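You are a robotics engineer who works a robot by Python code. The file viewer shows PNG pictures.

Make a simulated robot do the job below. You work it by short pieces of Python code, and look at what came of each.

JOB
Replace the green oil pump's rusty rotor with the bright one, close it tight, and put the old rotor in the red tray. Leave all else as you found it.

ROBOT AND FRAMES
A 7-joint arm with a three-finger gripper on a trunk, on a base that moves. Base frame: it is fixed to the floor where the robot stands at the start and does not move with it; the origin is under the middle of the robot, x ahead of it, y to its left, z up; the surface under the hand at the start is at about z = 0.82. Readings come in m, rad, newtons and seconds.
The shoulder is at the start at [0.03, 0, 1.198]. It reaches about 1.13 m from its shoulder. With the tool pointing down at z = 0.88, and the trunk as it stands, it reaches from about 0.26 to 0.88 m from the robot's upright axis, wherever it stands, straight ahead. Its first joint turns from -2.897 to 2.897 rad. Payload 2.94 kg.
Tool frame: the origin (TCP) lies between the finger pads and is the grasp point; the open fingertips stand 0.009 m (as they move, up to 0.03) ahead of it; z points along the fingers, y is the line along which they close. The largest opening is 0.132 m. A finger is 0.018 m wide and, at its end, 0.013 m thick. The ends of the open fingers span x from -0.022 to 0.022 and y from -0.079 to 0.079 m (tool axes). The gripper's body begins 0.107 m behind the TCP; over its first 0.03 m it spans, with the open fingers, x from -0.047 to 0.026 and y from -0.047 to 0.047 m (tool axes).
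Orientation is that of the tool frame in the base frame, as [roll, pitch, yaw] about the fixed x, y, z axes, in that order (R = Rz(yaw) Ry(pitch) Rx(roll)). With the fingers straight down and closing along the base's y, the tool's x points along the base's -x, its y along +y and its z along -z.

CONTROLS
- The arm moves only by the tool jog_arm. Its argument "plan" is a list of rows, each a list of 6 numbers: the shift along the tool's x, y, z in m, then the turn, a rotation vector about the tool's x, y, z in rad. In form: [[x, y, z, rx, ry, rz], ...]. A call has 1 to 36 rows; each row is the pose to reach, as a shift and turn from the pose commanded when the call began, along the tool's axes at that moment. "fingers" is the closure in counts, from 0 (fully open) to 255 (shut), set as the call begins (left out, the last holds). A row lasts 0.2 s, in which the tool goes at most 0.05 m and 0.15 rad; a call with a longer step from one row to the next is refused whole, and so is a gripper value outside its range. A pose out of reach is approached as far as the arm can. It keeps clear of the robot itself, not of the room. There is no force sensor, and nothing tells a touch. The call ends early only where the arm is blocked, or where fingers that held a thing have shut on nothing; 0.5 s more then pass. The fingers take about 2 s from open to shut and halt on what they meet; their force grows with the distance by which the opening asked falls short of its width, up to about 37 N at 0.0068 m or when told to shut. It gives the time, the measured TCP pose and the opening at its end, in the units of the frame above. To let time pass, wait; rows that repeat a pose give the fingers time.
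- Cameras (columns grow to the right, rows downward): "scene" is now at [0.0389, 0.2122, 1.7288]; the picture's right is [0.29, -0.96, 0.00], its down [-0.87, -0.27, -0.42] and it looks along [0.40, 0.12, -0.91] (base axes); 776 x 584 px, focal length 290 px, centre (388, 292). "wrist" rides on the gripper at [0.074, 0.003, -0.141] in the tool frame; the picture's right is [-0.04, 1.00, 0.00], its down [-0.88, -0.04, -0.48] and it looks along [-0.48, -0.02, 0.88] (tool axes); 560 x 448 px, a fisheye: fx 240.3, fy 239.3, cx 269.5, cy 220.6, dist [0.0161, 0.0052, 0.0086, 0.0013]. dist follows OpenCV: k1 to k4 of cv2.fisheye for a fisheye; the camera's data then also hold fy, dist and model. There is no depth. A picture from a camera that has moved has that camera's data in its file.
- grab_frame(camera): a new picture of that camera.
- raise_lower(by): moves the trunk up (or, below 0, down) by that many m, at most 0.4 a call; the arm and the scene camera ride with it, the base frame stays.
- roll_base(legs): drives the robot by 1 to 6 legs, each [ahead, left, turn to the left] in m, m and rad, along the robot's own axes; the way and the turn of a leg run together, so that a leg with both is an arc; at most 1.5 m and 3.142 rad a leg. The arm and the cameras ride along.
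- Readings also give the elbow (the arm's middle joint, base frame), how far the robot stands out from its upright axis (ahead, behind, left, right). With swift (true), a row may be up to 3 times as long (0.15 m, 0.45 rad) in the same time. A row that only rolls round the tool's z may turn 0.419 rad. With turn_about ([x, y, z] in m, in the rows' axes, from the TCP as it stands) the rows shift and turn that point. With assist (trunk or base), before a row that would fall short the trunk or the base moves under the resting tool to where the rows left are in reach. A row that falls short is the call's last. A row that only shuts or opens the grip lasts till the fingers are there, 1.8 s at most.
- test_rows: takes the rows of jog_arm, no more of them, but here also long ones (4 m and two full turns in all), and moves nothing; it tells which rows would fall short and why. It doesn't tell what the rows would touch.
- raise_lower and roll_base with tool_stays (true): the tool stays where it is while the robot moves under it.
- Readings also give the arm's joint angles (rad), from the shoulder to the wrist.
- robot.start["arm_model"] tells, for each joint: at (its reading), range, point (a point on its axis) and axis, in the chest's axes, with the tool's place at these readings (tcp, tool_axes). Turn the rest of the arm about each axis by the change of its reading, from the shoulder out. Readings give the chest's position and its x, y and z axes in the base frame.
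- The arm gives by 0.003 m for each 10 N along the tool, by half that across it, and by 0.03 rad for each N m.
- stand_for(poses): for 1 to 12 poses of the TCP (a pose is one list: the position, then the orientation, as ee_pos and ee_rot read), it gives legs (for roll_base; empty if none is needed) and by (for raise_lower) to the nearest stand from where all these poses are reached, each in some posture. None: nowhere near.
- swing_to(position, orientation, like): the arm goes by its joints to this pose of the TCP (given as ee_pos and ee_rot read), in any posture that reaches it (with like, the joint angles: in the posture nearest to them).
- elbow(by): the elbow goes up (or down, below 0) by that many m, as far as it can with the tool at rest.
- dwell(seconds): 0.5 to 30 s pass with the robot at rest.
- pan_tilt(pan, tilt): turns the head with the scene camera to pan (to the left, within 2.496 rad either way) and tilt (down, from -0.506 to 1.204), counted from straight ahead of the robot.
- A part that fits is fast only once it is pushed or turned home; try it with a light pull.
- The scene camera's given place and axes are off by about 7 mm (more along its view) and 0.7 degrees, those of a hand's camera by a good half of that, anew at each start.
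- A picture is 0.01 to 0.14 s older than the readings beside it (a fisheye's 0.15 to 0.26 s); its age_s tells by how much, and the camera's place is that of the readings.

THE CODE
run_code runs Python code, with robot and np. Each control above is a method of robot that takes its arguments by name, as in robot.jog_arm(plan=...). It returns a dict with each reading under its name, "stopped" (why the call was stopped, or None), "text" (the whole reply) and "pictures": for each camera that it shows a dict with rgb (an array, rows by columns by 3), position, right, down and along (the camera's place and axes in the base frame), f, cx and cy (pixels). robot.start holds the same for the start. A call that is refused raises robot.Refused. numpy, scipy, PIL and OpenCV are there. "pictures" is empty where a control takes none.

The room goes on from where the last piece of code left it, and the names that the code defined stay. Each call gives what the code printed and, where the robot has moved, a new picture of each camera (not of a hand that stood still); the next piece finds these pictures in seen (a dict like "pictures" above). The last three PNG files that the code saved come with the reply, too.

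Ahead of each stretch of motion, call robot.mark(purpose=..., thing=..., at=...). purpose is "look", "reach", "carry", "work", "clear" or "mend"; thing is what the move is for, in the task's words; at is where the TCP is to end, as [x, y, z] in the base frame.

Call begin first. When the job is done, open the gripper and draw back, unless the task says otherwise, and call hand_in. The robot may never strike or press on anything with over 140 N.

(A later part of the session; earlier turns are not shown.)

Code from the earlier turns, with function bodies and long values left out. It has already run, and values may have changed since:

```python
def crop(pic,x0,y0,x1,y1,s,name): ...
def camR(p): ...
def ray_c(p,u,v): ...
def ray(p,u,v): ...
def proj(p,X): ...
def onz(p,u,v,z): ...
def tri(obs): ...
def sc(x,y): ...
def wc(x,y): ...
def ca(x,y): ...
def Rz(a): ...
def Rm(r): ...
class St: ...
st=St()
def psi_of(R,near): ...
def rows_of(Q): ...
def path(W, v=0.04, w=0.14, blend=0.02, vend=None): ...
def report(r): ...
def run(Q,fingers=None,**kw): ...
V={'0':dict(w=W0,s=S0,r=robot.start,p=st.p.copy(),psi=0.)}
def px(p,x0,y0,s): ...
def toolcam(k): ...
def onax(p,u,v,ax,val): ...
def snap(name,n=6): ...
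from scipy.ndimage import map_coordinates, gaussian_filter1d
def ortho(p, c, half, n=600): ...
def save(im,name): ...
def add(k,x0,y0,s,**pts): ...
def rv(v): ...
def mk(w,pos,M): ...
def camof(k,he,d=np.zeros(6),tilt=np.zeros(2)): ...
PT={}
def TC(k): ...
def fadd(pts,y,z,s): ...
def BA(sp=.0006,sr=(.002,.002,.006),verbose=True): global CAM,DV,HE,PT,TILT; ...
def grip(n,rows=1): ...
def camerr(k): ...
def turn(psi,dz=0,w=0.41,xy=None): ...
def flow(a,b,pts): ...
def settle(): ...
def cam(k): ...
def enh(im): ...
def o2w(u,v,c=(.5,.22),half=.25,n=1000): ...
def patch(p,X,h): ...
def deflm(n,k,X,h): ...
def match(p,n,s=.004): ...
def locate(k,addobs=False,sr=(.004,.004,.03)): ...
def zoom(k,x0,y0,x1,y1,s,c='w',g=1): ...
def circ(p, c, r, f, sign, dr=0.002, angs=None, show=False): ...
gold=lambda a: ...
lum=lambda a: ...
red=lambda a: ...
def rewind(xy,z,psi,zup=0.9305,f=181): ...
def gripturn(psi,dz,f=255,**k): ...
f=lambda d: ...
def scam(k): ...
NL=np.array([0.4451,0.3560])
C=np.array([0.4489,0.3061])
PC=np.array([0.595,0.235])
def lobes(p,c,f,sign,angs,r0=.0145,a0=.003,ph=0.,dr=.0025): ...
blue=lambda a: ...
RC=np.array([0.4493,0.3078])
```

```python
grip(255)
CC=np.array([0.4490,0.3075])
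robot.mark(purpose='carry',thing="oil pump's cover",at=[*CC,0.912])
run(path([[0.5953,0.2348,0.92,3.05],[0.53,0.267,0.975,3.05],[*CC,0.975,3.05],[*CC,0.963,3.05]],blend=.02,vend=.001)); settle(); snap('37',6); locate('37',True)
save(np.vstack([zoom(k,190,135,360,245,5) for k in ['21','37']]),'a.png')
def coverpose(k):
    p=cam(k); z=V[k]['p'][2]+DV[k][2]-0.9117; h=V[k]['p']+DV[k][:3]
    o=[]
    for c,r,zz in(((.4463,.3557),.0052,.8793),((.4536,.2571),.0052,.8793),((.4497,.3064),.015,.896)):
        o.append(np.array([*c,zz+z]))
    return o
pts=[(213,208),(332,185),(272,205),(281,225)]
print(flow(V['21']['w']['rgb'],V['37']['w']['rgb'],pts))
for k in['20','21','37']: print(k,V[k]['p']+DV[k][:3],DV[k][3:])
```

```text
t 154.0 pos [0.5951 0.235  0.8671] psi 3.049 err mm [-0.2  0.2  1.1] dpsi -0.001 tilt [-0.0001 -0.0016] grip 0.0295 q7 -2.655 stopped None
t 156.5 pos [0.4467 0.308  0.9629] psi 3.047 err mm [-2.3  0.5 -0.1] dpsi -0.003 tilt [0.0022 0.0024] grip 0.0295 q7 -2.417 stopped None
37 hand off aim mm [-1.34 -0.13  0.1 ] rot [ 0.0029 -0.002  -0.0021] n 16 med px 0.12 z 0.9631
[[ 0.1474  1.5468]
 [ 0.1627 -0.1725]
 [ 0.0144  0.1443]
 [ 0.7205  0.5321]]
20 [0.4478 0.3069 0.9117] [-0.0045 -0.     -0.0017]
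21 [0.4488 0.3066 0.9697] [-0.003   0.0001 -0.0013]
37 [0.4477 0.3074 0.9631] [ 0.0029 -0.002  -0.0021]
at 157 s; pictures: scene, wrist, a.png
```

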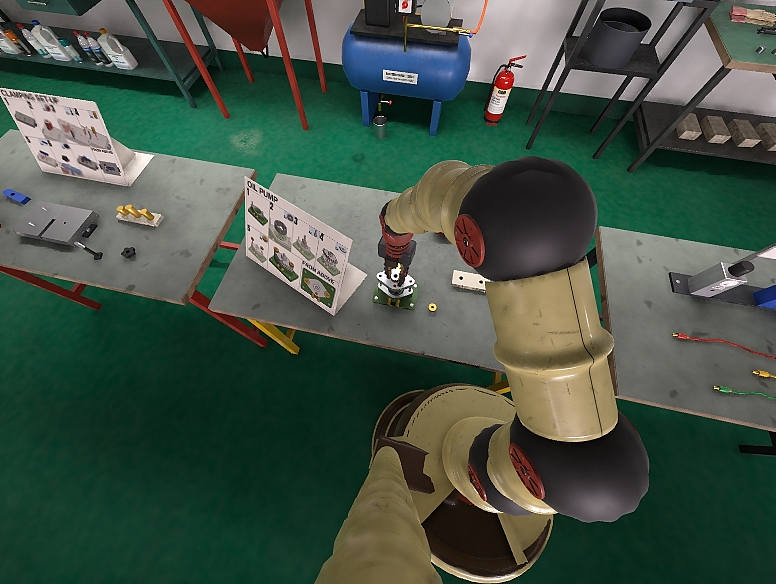

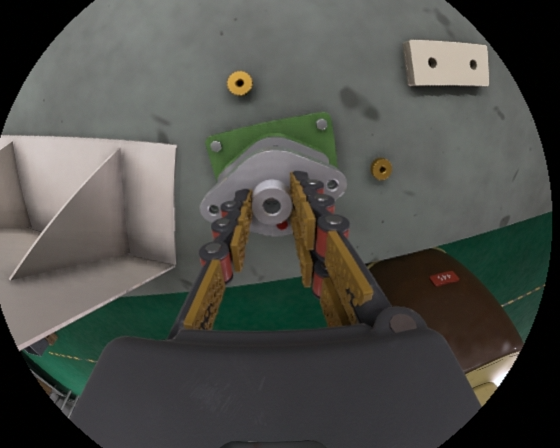

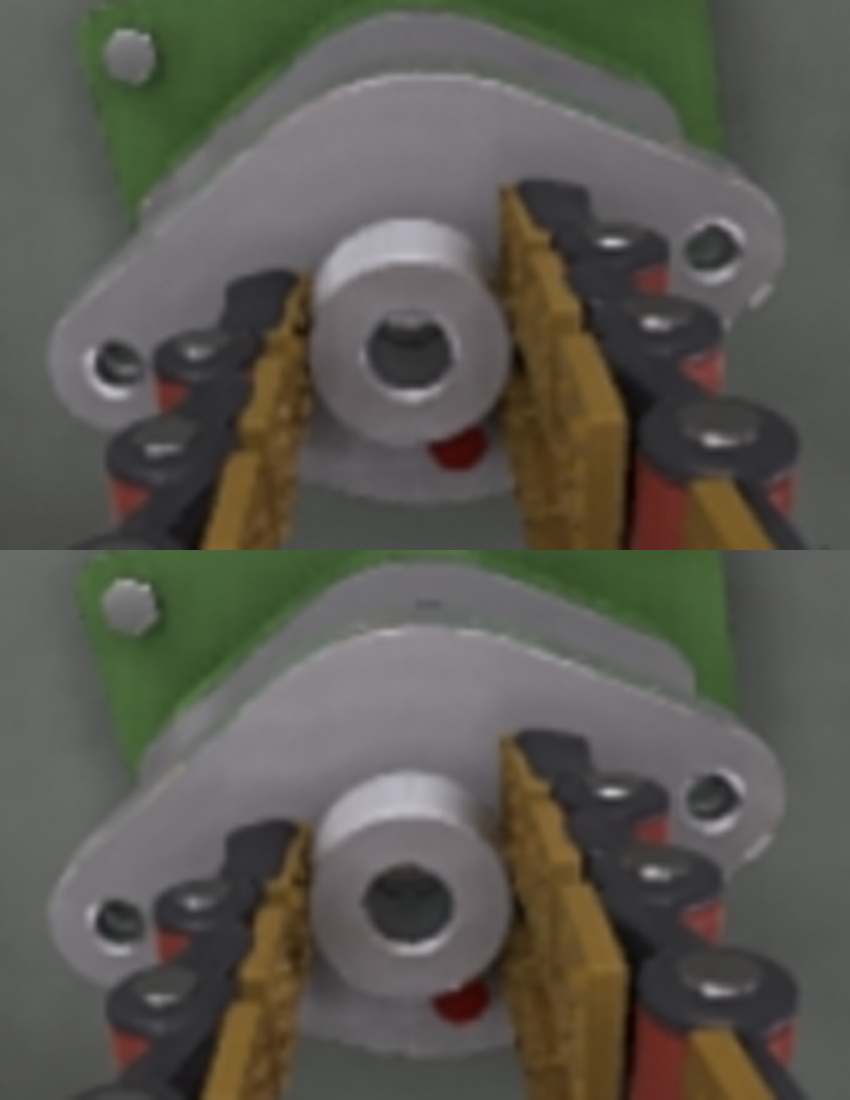

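```python
CC=np.array([0.4493,0.3067])
run([[*CC,z,3.038] for z in(0.958,0.954,0.952)]); settle(); snap('38',4); locate('38'); print(V['38']['p']+DV['38'][:3])
```

```text
t 158.0 pos [0.4489 0.3059 0.9527] psi 3.039 err mm [-0.4 -0.8  0.7] dpsi 0.001 tilt [0.0033 0.0023] grip 0.0295 q7 -2.41 stopped None
38 hand off aim mm [-0.92 -0.5  -0.57] rot [ 0.001  -0.0015  0.0007] n 16 med px 0.16 z 0.9514
[0.4484 0.3062 0.9514]
at 158 s; pictures: scene, wrist
```

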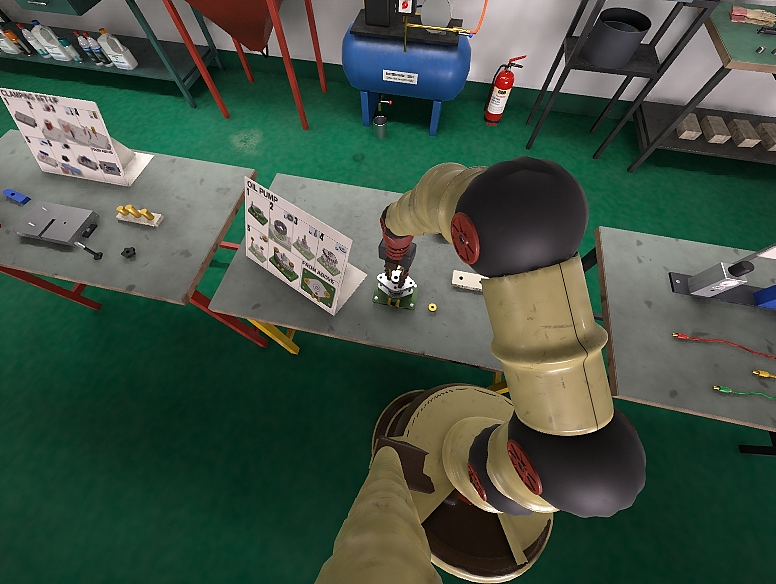

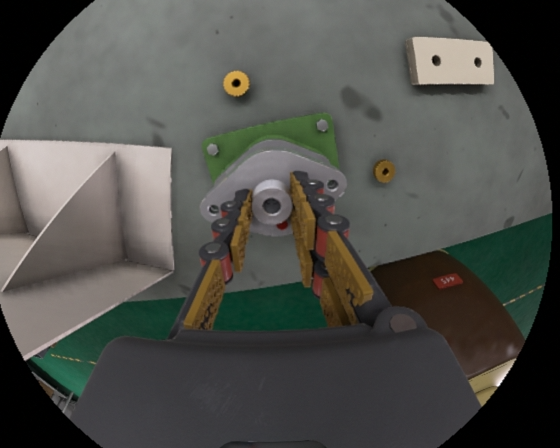

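```python
CC=np.array([0.4492,0.3070])
run([[*CC,z,3.038] for z in(0.949,0.946,0.943,0.940,0.937)]); settle(); snap('39',4); d=locate('39'); print(V['39']['p']+DV['39'][:3])
print(flow(V['38']['w']['rgb'],V['39']['w']['rgb'],pts))
save(np.vstack([zoom(k,190,135,360,245,5) for k in ['38','39']]),'a.png')
```

```text
t 159.9 pos [0.4473 0.3075 0.9381] psi 3.039 err mm [-1.9  0.5  1.1] dpsi 0.001 tilt [0.003  0.0003] grip 0.0295 q7 -2.403 stopped None
39 hand off aim mm [-1.23  0.17 -0.14] rot [-0.0022 -0.0013  0.0008] n 17 med px 0.13 z 0.9369
[0.448  0.3072 0.9369]
[[ 0.1416  0.1237]
 [-0.5907  0.3201]
 [ 0.0084 -0.1449]
 [-0.1964  0.0697]]
at 160 s; pictures: scene, wrist, a.png
```

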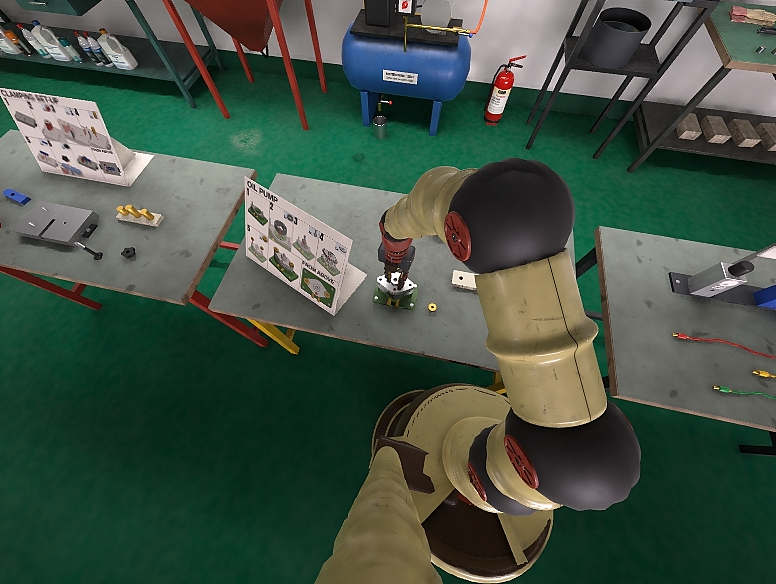

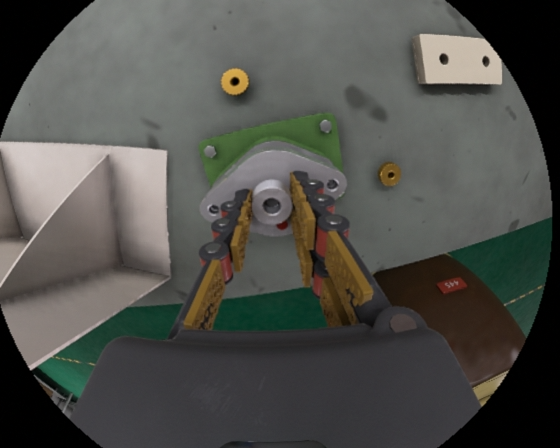

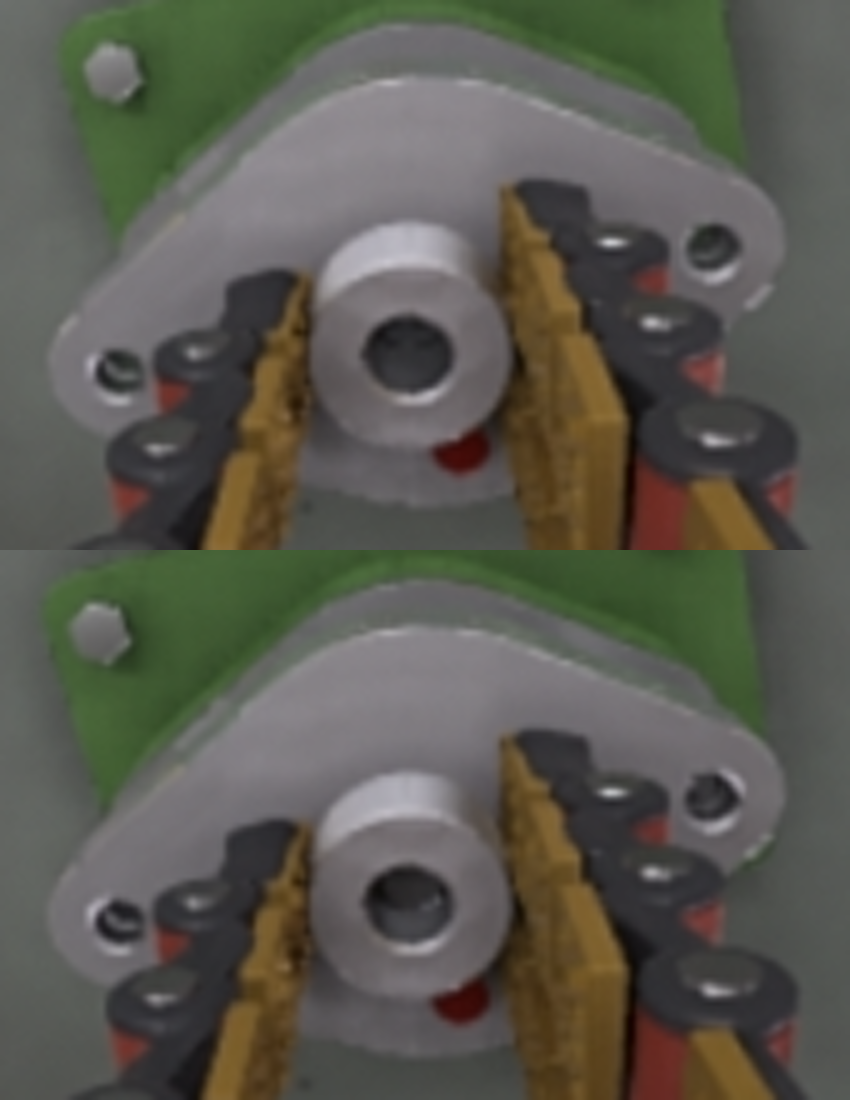

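```python
CC=np.array([0.4493,0.3068])
robot.mark(purpose='work',thing="oil pump's cover",at=[*CC,0.908])
run([[*CC,z,3.038] for z in(0.933,0.929,0.925,0.921,0.917,0.914,0.911,0.908)]); settle(); snap('40',4); d=locate('40'); print(V['40']['p']+DV['40'][:3])
save(np.vstack([zoom(k,190,135,360,245,5) for k in ['20','40']]),'a.png')
for n,c,ks in(('R',[.4295,.168,.832],['19','24','32','37','39','17_4']),('L',[.549,.33,.832],['19','24','32','37','39','18'])):
    for k in ks: print(n,k,*circ(cam(k),c,.0142,gold,-1,dr=.004))
```

```text
t 162.1 pos [0.4474 0.3058 0.9127] psi 3.037 err mm [-1.9 -1.   4.7] dpsi -0.001 tilt [-0.0011 -0.0005] grip 0.0295 q7 -2.407 stopped None
40 hand off aim mm [-0.87 -0.26  3.56] rot [-0.0018 -0.0005 -0.0014] n 14 med px 0.15 z 0.9116
[0.4484 0.3065 0.9116]
R 19 [0.4302 0.1704 0.832 ] 0.014530286213049063
R 24 [0.4302 0.1704 0.832 ] 0.01478773541548616
R 32 [0.4304 0.1705 0.832 ] 0.014787969824617934
R 37 [0.4305 0.1705 0.832 ] 0.014553558369585893
R 39 [0.43   0.1702 0.832 ] 0.014564250829377675
R 17_4 [0.4298 0.17   0.832 ] 0.013425182856846194
L 19 [0.5485 0.3286 0.832 ] 0.014665187680391129
L 24 [0.5484 0.3285 0.832 ] 0.01477300166375974
L 32 [0.5486 0.3285 0.832 ] 0.014714491516962573
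L 37 [0.5486 0.3286 0.832 ] 0.014777538742263521
L 39 [0.5486 0.3285 0.832 ] 0.014666921074332399
L 18 [0.5496 0.3288 0.832 ] 0.014743961010234988
at 163 s; pictures: scene, wrist, a.png
```

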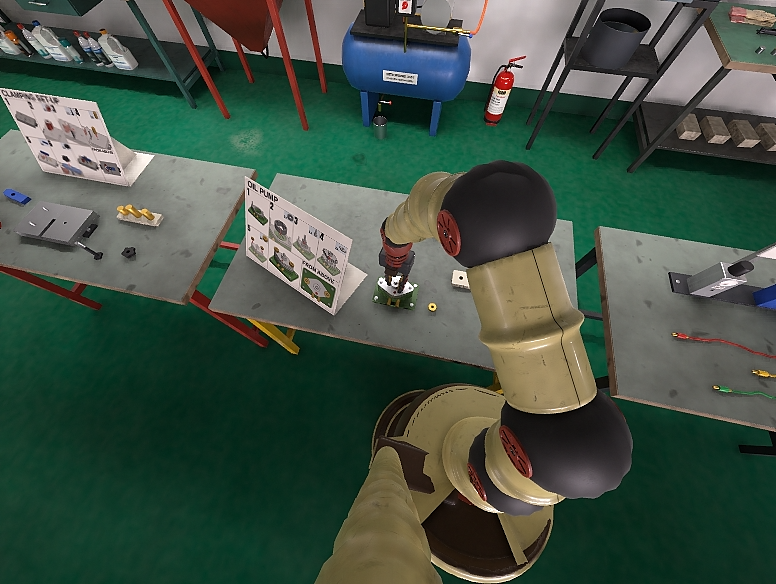

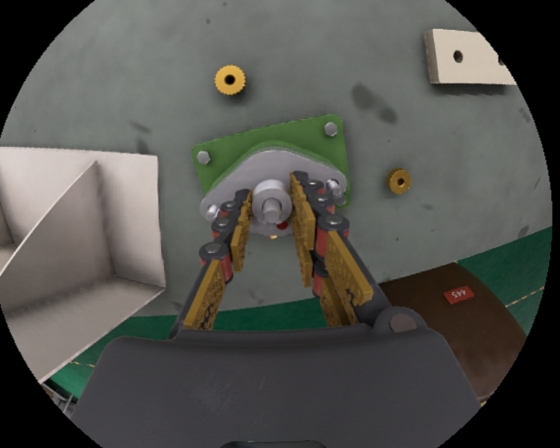

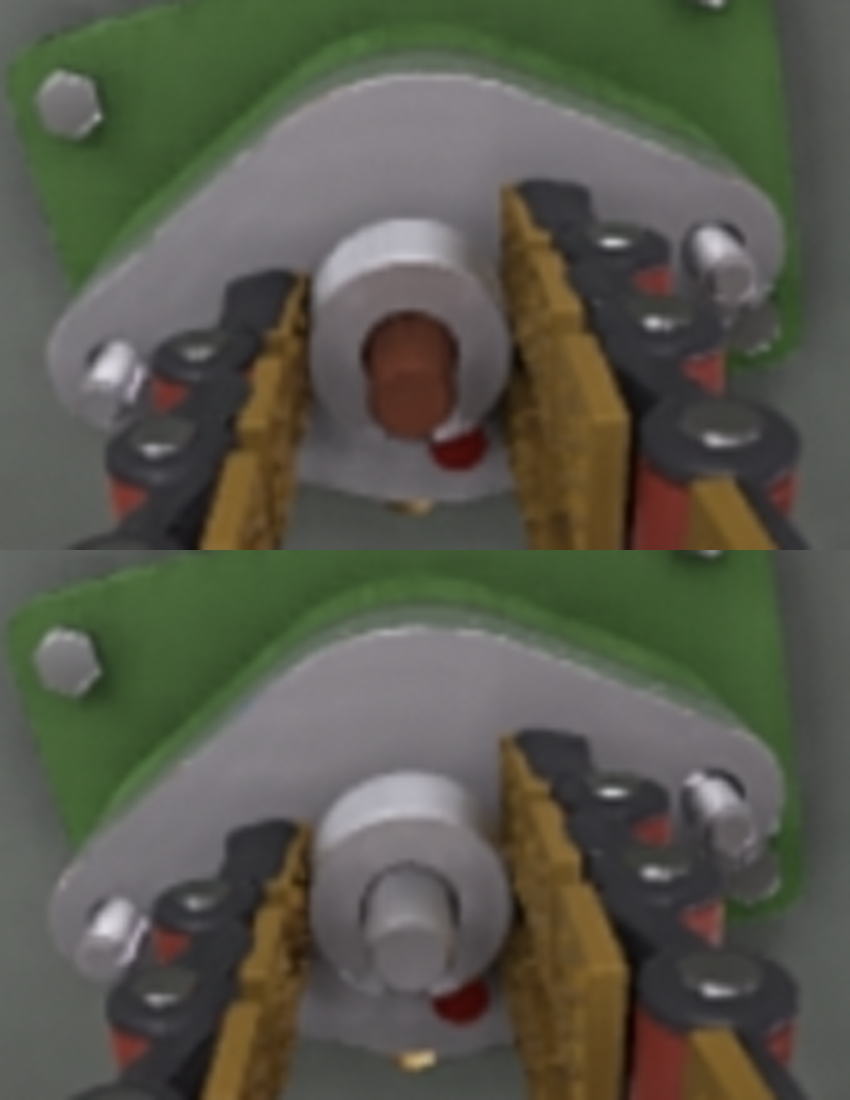

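```python
robot.mark(purpose='clear',thing="oil pump's cover",at=[*CC,0.9118])
run([[*CC,0.9118,3.038]],fingers=172); grip(172)
PL2=np.array([0.5493,0.3292])
robot.mark(purpose='reach',thing="oil pump's left nut",at=[*PL2,0.8493])
assert st.last['grip_width']>.036
run(path([[*CC,0.956,3.06],[*PL2,0.945,3.4],[*PL2,0.8493,3.45]],blend=.012,vend=.001)); settle(); snap('41',4); locate('41')
save(np.hstack([zoom(k,237,168,307,240,7,g=1.4) for k in ['16','18','41']]),'a.png')
```

```text
t 163.5 pos [0.4495 0.3073 0.9129] psi 3.034 err mm [0.2 0.5 1.1] dpsi -0.004 tilt [0.0001 0.0006] grip 0.0424 q7 -2.407 stopped None
t 163.7 pos [0.449  0.3075 0.9129] psi 3.036 err mm [-0.3  0.7  1.1] dpsi -0.002 tilt [-0.0001 -0.0006] grip 0.0427 q7 -2.405 stopped None
t 165.8 pos [0.5503 0.3299 0.8498] psi 3.445 err mm [1.  0.7 0.5] dpsi -0.005 tilt [-0.0007  0.0056] grip 0.0427 q7 -2.89 stopped None
41 hand off aim mm [ 0.43  0.85 -0.39] rot [ 0.0052 -0.001  -0.0036] n 11 med px 0.24 z 0.8489
at 166 s; pictures: scene, wrist, a.png
```

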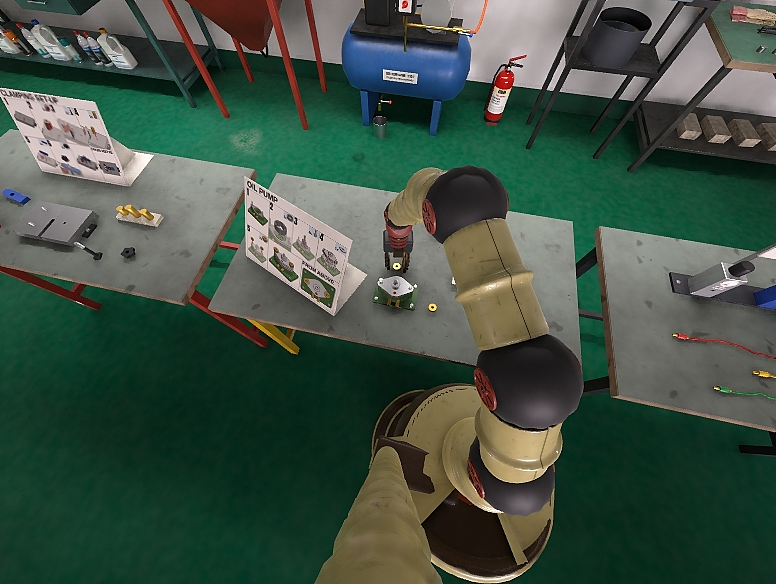

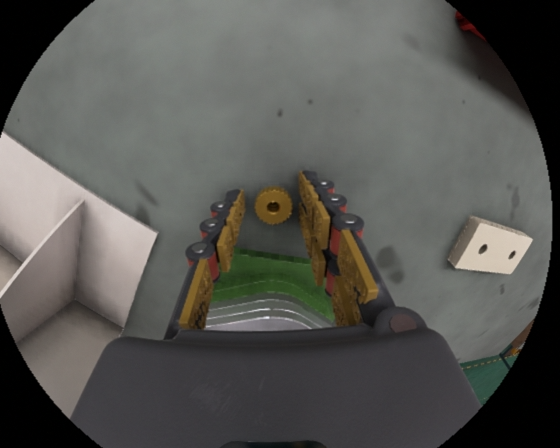

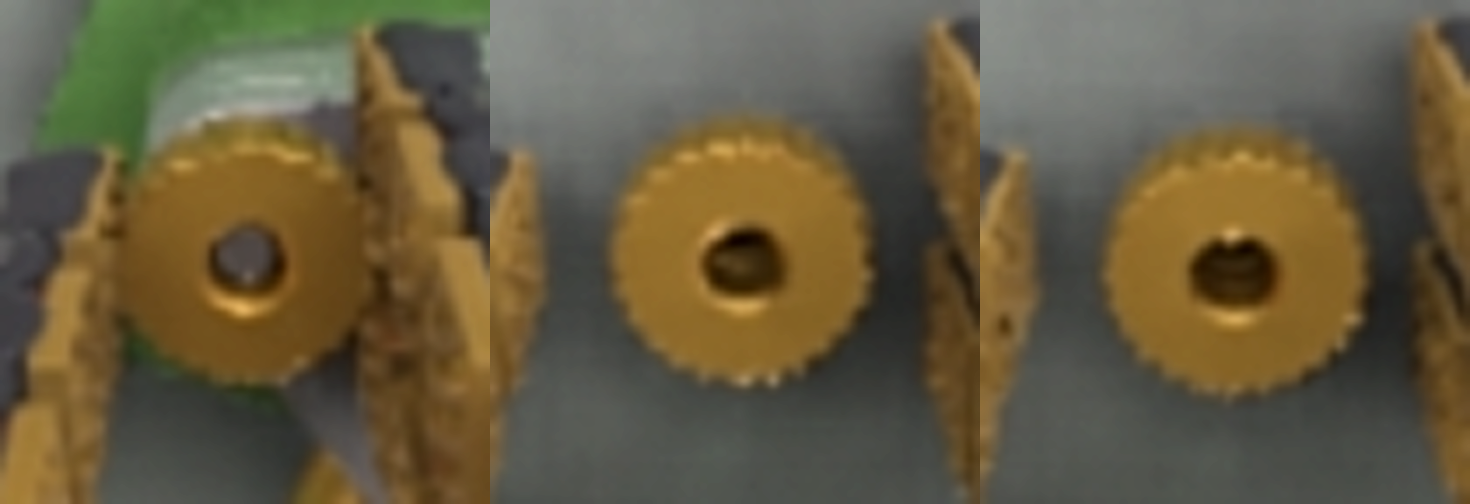

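```python
grip(255)
robot.mark(purpose='carry',thing="oil pump's left nut",at=[*NL,0.917])
run(path([[*PL2,0.935,3.5],[0.4455,0.3562,0.952,3.62],[0.4455,0.3562,0.930,3.66]],blend=.012,vend=.001)); settle(); snap('42',4); locate('42',True)
save(np.hstack([zoom(k,237,168,307,240,7,g=1.4) for k in ['16','17_3','42']]),'a.png')
for k in['16','17_3','17_4','42']: print(k,V[k]['p']+DV[k][:3],DV[k][3:])
```

```text
t 167.7 pos [0.5486 0.3299 0.8506] psi 3.446 err mm [-0.7  0.7  1.3] dpsi -0.004 tilt [0.0046 0.0052] grip 0.0266 q7 -2.885 stopped None
t 170.0 pos [0.4441 0.3566 0.9289] psi 3.657 err mm [-1.4  0.4 -1.1] dpsi -0.003 tilt [0.0046 0.0019] grip 0.0266 q7 -2.948 stopped None
42 hand off aim mm [-1.71 -0.56 -2.29] rot [ 0.0017 -0.0029 -0.0041] n 17 med px 0.15 z 0.9277
16 [0.4451 0.3555 0.9135] [-0.0008 -0.0023  0.0026]
17_3 [0.4459 0.3558 0.9172] [ 0.0006 -0.0059  0.0024]
17_4 [0.4446 0.3552 0.9221] [ 0.0023  0.0005 -0.0039]
42 [0.4438 0.3556 0.9277] [ 0.0017 -0.0029 -0.0041]
at 170 s; pictures: scene, wrist, a.png
```

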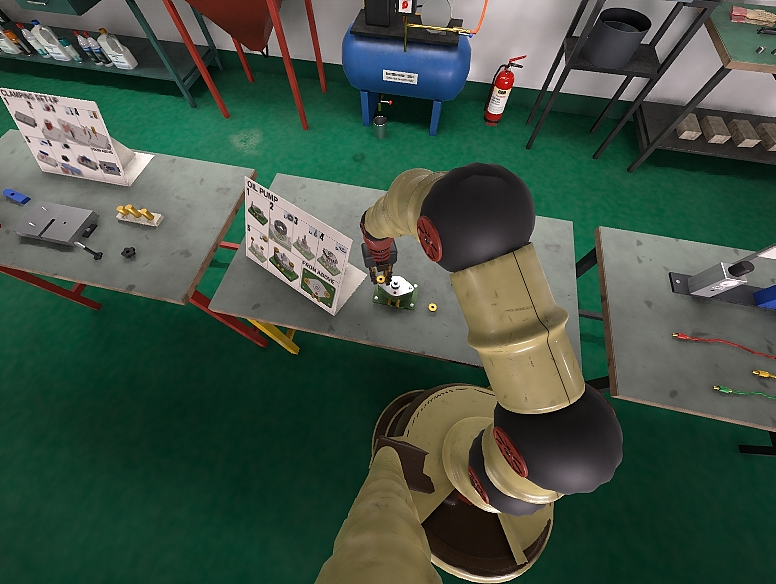

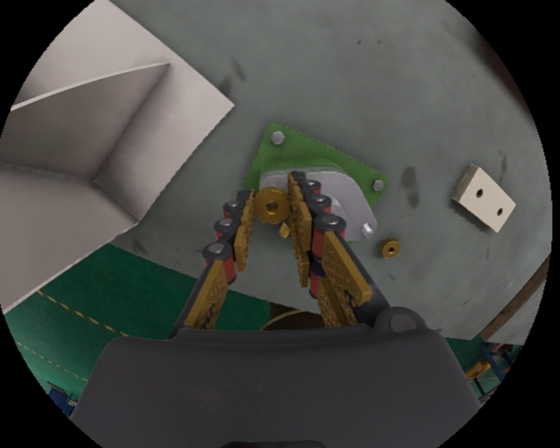

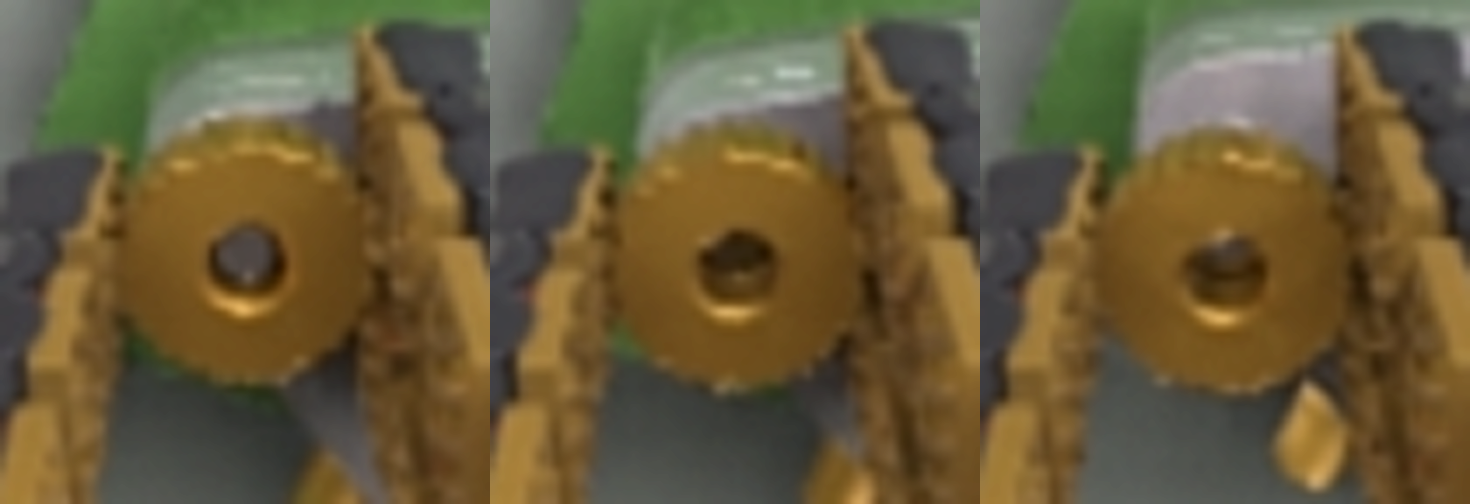

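```python
A=np.array([0.4471,0.3564])
run([[*A,0.930,3.66],[*A,0.928,3.66],[*A,0.925,3.66],[*A,0.922,3.66]]); settle(); snap('43',4); d=locate('43'); print(V['43']['p']+d[:3])
if d[2]<0.001:
    A=np.array([0.4458,0.3558])-d[:2]*0.7
    run([[*A,0.919,3.66],[*A,0.916,3.66]]); settle(); snap('44',4); d=locate('44'); print(V['44']['p']+d[:3])
    save(np.hstack([zoom(k,237,168,307,240,7,g=1.4) for k in ['17_3','43','44']]),'a.png')
```

```text
t 171.6 pos [0.4471 0.3573 0.9227] psi 3.657 err mm [0.  0.9 0.7] dpsi -0.003 tilt [0.0041 0.003 ] grip 0.0266 q7 -2.951 stopped None
43 hand off aim mm [-0.57 -0.27  0.08] rot [ 0.0025 -0.0028 -0.0032] n 18 med px 0.21 z 0.9221
[0.4465 0.3561 0.9221]
t 172.6 pos [0.4452 0.3556 0.9177] psi 3.656 err mm [-1.  -0.4  1.7] dpsi -0.004 tilt [-0.      0.0041] grip 0.0266 q7 -2.953 stopped None
44 hand off aim mm [-0.19 -0.17  1.01] rot [ 0.0036 -0.0026 -0.0033] n 18 med px 0.17 z 0.9170
[0.446  0.3558 0.917 ]
at 173 s; pictures: scene, wrist, a.png
```

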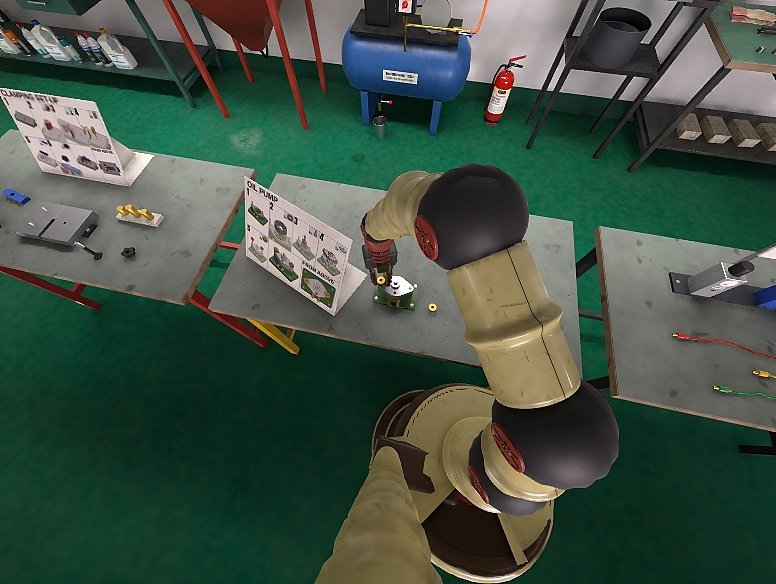

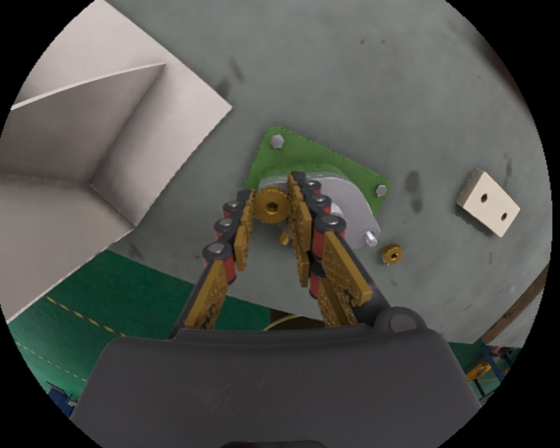

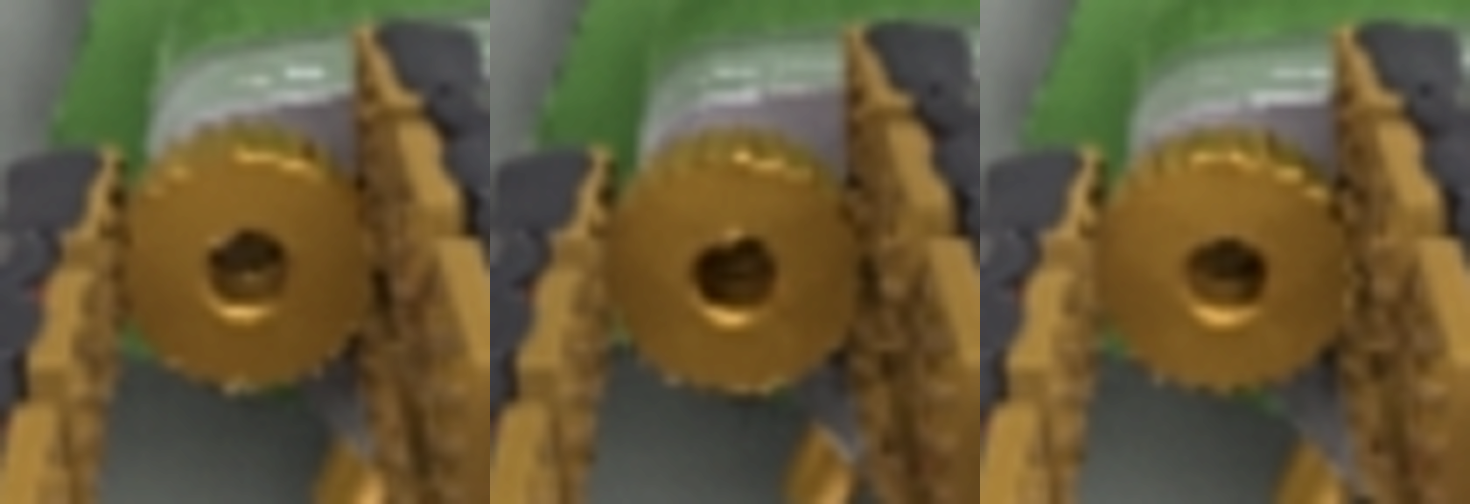

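```python
NL=np.array([0.4453,0.3558])
robot.mark(purpose='work',thing="oil pump's left nut",at=[*NL,0.9138])
run(turn(-0.98,-.0022,xy=NL)); settle(); snap('45',4); d=locate('45'); print(V['45']['p']+d[:3])
save(np.hstack([zoom(k,237,168,307,240,7,g=1.3) for k in ['5','44','45']]),'a.png')
```

```text
t 176.0 pos [0.4448 0.3557 0.9159] psi -0.985 err mm [-0.5 -0.1  2.1] dpsi -0.005 tilt [-0.001   0.0005] grip 0.0266 q7 1.689 stopped None
45 hand off aim mm [-0.73  0.28  2.48] rot [ 0.0018 -0.0001 -0.0045] n 13 med px 0.12 z 0.9163
[0.4446 0.3561 0.9163]
at 176 s; pictures: scene, wrist, a.png
```

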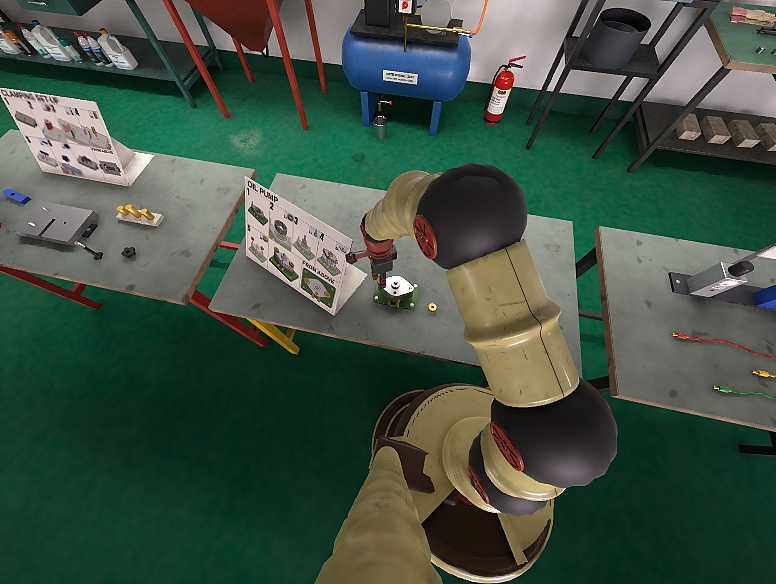

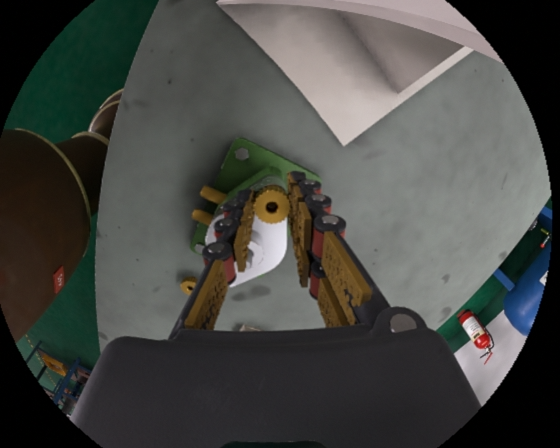

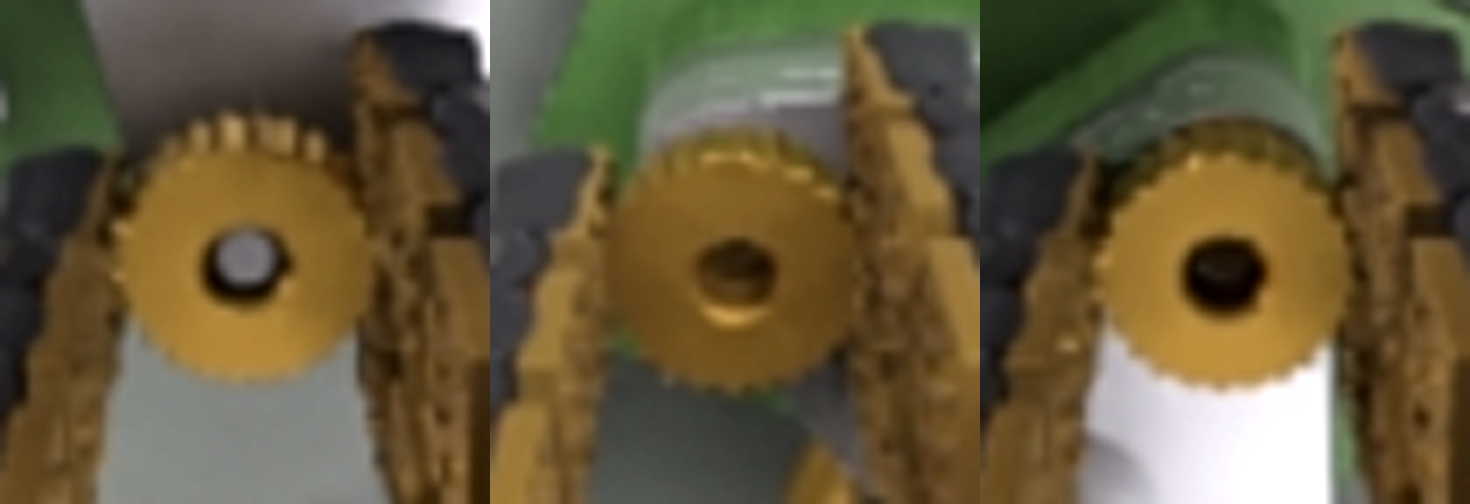

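```python
run([[*NL,0.9195,-0.98]]); settle(); snap('46',4); d=locate('46')
turns=4.64/(2*np.pi)
if d[2]<-.0018:
    for i in range(3):
        z=0.9176-turns*0.00125
        robot.mark(purpose='reach',thing="oil pump's left nut",at=[*NL,z])
        r=rewind(NL,z,3.60,zup=.932,f=187)
        if r['stopped']: break
        robot.mark(purpose='work',thing="oil pump's left nut",at=[*NL,z-.001])
        r=gripturn(-0.98,-.001); turns+=4.58/(2*np.pi); print('turns',turns)
        if r['stopped'] or abs(psi_of(Rm(r),st.psi)-st.psi)>.03: break
    settle(); snap('47',4); locate('47')
    save(np.hstack([zoom(k,237,168,307,240,7,g=1.3) for k in ['5','45','47']]),'a.png')
```

```text
t 176.8 pos [0.4448 0.3557 0.9159] psi -0.985 err mm [-0.5 -0.1 -3.6] dpsi -0.005 tilt [-0.0016  0.0013] grip 0.0266 q7 1.689 stopped None
46 hand off aim mm [-0.75  0.21 -3.22] rot [ 0.0027 -0.0003 -0.004 ] n 13 med px 0.15 z 0.9163
t 181.3 pos [0.4444 0.3557 0.9163] psi 3.598 err mm [-0.9 -0.1 -0.4] dpsi -0.002 tilt [ 0.0029 -0.0014] grip 0.0353 q7 -2.887 stopped None
t 185.0 pos [0.4459 0.3559 0.9159] psi -0.978 err mm [0.6 0.1 0.2] dpsi 0.002 tilt [ 0.0011 -0.0005] grip 0.0261 q7 1.684 stopped None
turns 1.467408575307275
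t 188.9 pos [0.4442 0.3563 0.916 ] psi 3.601 err mm [-1.1  0.5  0.2] dpsi 0.001 tilt [0.0021 0.0004] grip 0.0352 q7 -2.892 stopped None
t 192.8 pos [0.4464 0.3546 0.9151] psi -0.987 err mm [ 1.1 -1.2  0.3] dpsi -0.007 tilt [-0.0013 -0.0009] grip 0.0265 q7 1.691 stopped None
turns 2.1963382146681556
t 196.7 pos [0.4448 0.356  0.917 ] psi 3.600 err mm [-0.5  0.2  2.1] dpsi -0.000 tilt [ 0.0079 -0.0001] grip 0.0353 q7 -2.883 stopped None
t 200.6 pos [0.4462 0.3536 0.9158] psi -0.986 err mm [ 0.9 -2.2  1.9] dpsi -0.006 tilt [ 0.0027 -0.003 ] grip 0.0268 q7 1.703 stopped None
turns 2.925267854029036
47 hand off aim mm [ 0.31 -0.96  1.54] rot [-0.0027 -0.     -0.0079] n 13 med px 0.11 z 0.9154
at 201 s; pictures: scene, wrist, a.png
```

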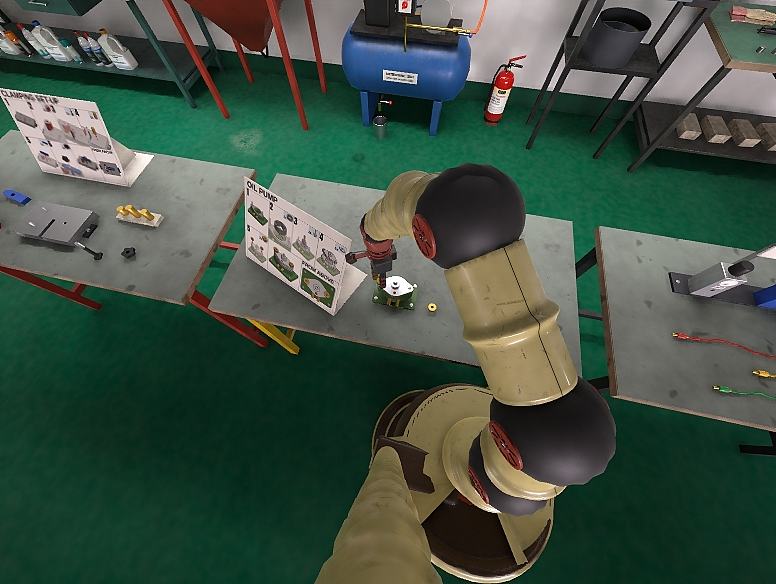

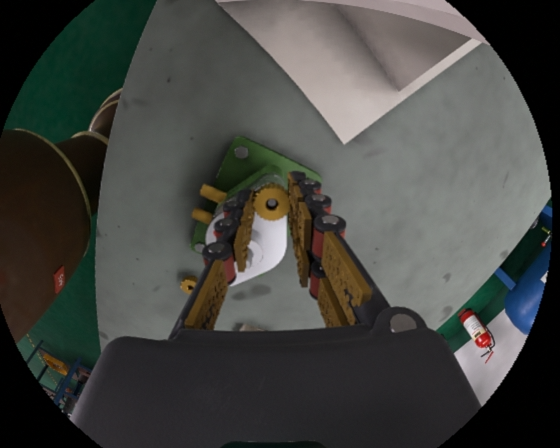

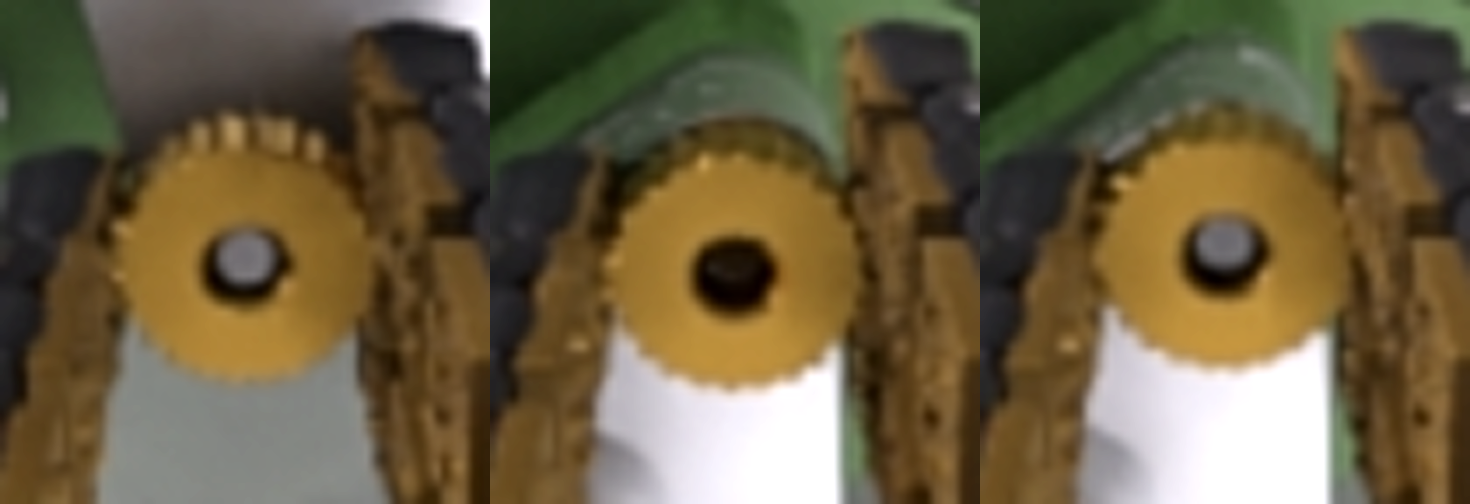

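```python
def nutz(k,xy):
    p=cam(k); a=V[k]['psi']  # use the rim on the far side from the camera, clear of the fingers
    z=V[k]['p'][2]+DV[k][2]-.018; img=gold(p['rgb'].astype(float)); an=a+np.radians(np.arange(-45,46,1.5)); rr=np.linspace(.011,.018,141)
    X=np.stack([xy[0]+np.outer(np.cos(an),rr),xy[1]+np.outer(np.sin(an),rr),np.full((len(an),141),z)],-1); E=proj(p,X.reshape(-1,3)).reshape(len(an),141,2)
    v=map_coordinates(img,[E[...,1],E[...,0]],order=3).mean(0); re=rr[gaussian_filter1d(v,6,order=1,mode='nearest').argmin()]
    return z+(re-.0143)/0.9*(p['position'][2]-z)/(0.073+.0143)
for k,n in(('4','nutR'),('5','nutR'),('6','nutR'),('10','nutR'),('16','nutL'),('17_3','nutL'),('44','nutL'),('45','nutL'),('47','nutL')): print(k,'%.4f'%nutz(k,PT[n]) if k in DV else None)
z=0.9135
robot.mark(purpose='reach',thing="oil pump's left nut",at=[*NL,z])
NL=np.array([0.4452,0.3561])
r=rewind(NL,z,3.60,zup=.931,f=187)
robot.mark(purpose='work',thing="oil pump's left nut",at=[*NL,z-.001])
r=gripturn(-0.98,-.001); turns+=4.58/(2*np.pi); print('turns',turns)
settle(); snap('48',4); locate('48'); print(nutz('48',PT['nutL']))
save(np.hstack([zoom(k,237,168,307,240,7,g=1.3) for k in ['5','47','48']]),'a.png')
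```

```text
4 0.8927
5 0.8938
6 0.8947
10 0.8988
16 0.8967
17_3 0.8989
44 0.8999
45 0.8976
47 0.8950
t 205.1 pos [0.4443 0.3563 0.9163] psi 3.604 err mm [-0.9  0.2  2.8] dpsi 0.004 tilt [0.0056 0.0021] grip 0.0355 q7 -2.887 stopped None
t 208.8 pos [0.4461 0.3537 0.9147] psi -0.986 err mm [ 0.9 -2.4  2.2] dpsi -0.006 tilt [ 0.0028 -0.0053] grip 0.0263 q7 1.703 stopped None
turns 3.654197493389917
48 hand off aim mm [ 0.21 -1.17  0.54] rot [-0.0014 -0.0033 -0.0056] n 13 med px 0.12 z 0.9130
0.8942207985985929
at 209 s; pictures: scene, wrist, a.png
```

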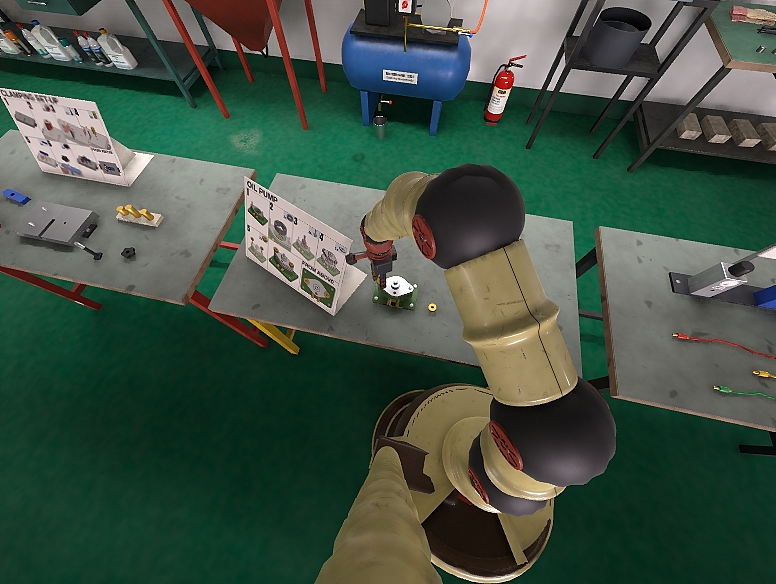

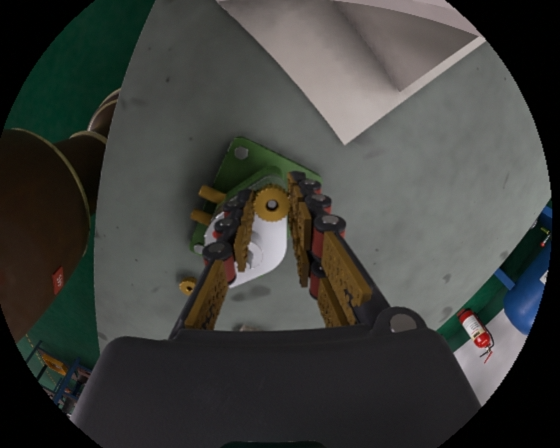

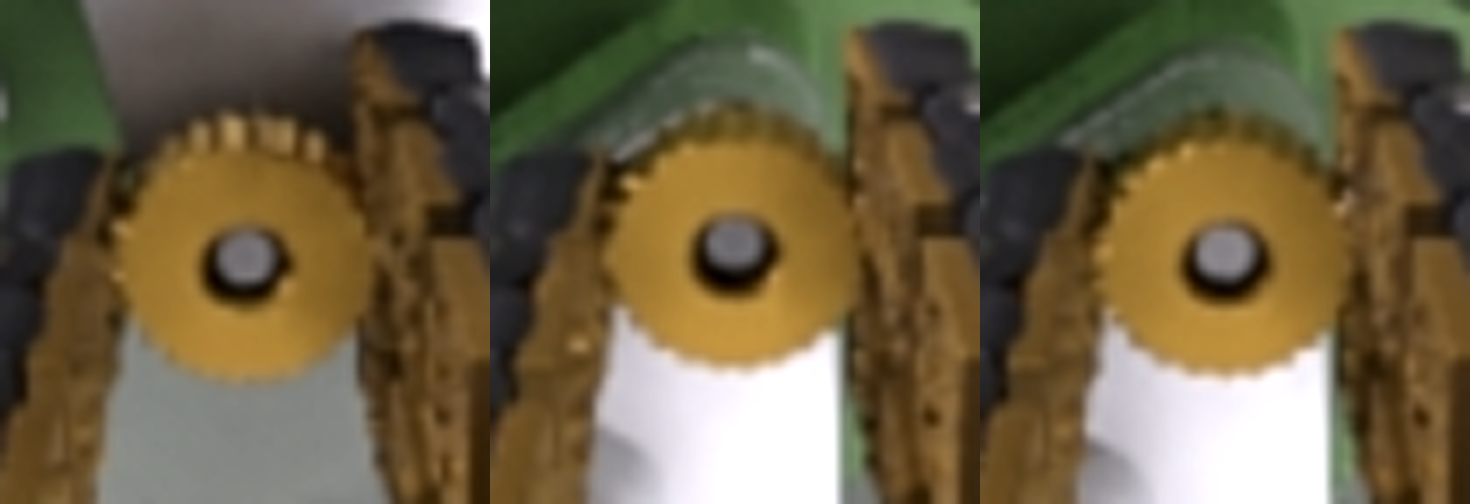

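```python
z=0.9125
robot.mark(purpose='reach',thing="oil pump's left nut",at=[*NL,z])
r=rewind(NL,z,3.60,zup=.9305,f=187)
robot.mark(purpose='work',thing="oil pump's left nut",at=[*NL,z-.0005])
lag=lambda r:psi_of(Rm(r),st.psi)-st.psi
r=gripturn(2.4,-.0002,w=.3); snap('49_0',3); i=0
while not r['stopped'] and lag(r)<.012 and st.psi>-.3:
    r=run(turn(st.psi-.66,-.0001,w=.23)); i+=1; snap('49_%d'%i,3)
settle(); snap('50',4); locate('50'); print(st.last['text'])
save(np.hstack([zoom(k,247,178,297,230,6,g=1.4) for k in ['49_%d'%j for j in range(i)]+['50']]),'a.png')
```

```text
t 213.4 pos [0.4449 0.3565 0.9137] psi 3.596 err mm [-0.3  0.4  1.2] dpsi -0.004 tilt [ 0.0011 -0.0023] grip 0.0352 q7 -2.887 stopped None
t 215.6 pos [0.446  0.3572 0.9128] psi 2.399 err mm [0.8 1.1 0.5] dpsi -0.001 tilt [-0.0004 -0.0004] grip 0.0264 q7 -1.691 stopped None
t 216.6 pos [0.4465 0.3573 0.9127] psi 1.738 err mm [1.3 1.2 0.5] dpsi -0.002 tilt [0.0002 0.0011] grip 0.0264 q7 -1.03 stopped None
t 217.6 pos [0.446  0.3566 0.9118] psi 1.079 err mm [ 0.8  0.5 -0.3] dpsi -0.001 tilt [0.0019 0.0024] grip 0.0264 q7 -0.37 stopped None
t 218.6 pos [0.4458 0.3551 0.9117] psi 0.419 err mm [ 0.6 -1.  -0.3] dpsi -0.001 tilt [ 0.0073 -0.0018] grip 0.0264 q7 0.3 stopped None
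t 219.6 pos [0.4454 0.3553 0.9116] psi -0.228 err mm [ 0.2 -0.8 -0.3] dpsi 0.012 tilt [0.0001 0.0006] grip 0.0264 q7 0.937 stopped None
50 hand off aim mm [-1.14 -0.45 -0.23] rot [ 0.     -0.0006  0.0073] n 19 med px 0.19 z 0.9117
time: 220.1
ee_pos: [0.4454, 0.3553, 0.9115]
ee_rot: [3.141, 0.0, 2.908]
grip_width: 0.0264
joint angles: [-0.709, 0.318, 0.656, 1.583, 0.0, 0.579, 0.942]
elbow: [0.238, 0.184, 1.506]
trunk travel left (down, up): [-0.266, 0.274]
robot x, y, heading: [0.0008, 0.0002, -0.002]
stands out: [0.512, 0.27, 0.421, 0.27]
chest position: [0.0045, 0.005, 1.2022]
chest axes: [[1.0, 0.0, -0.004], [0.0, 1.0, -0.0034], [0.004, 0.0034, 1.0]]
head pan, tilt: [0.3, 1.129]
at 220 s; pictures: scene, wrist, a.png
```

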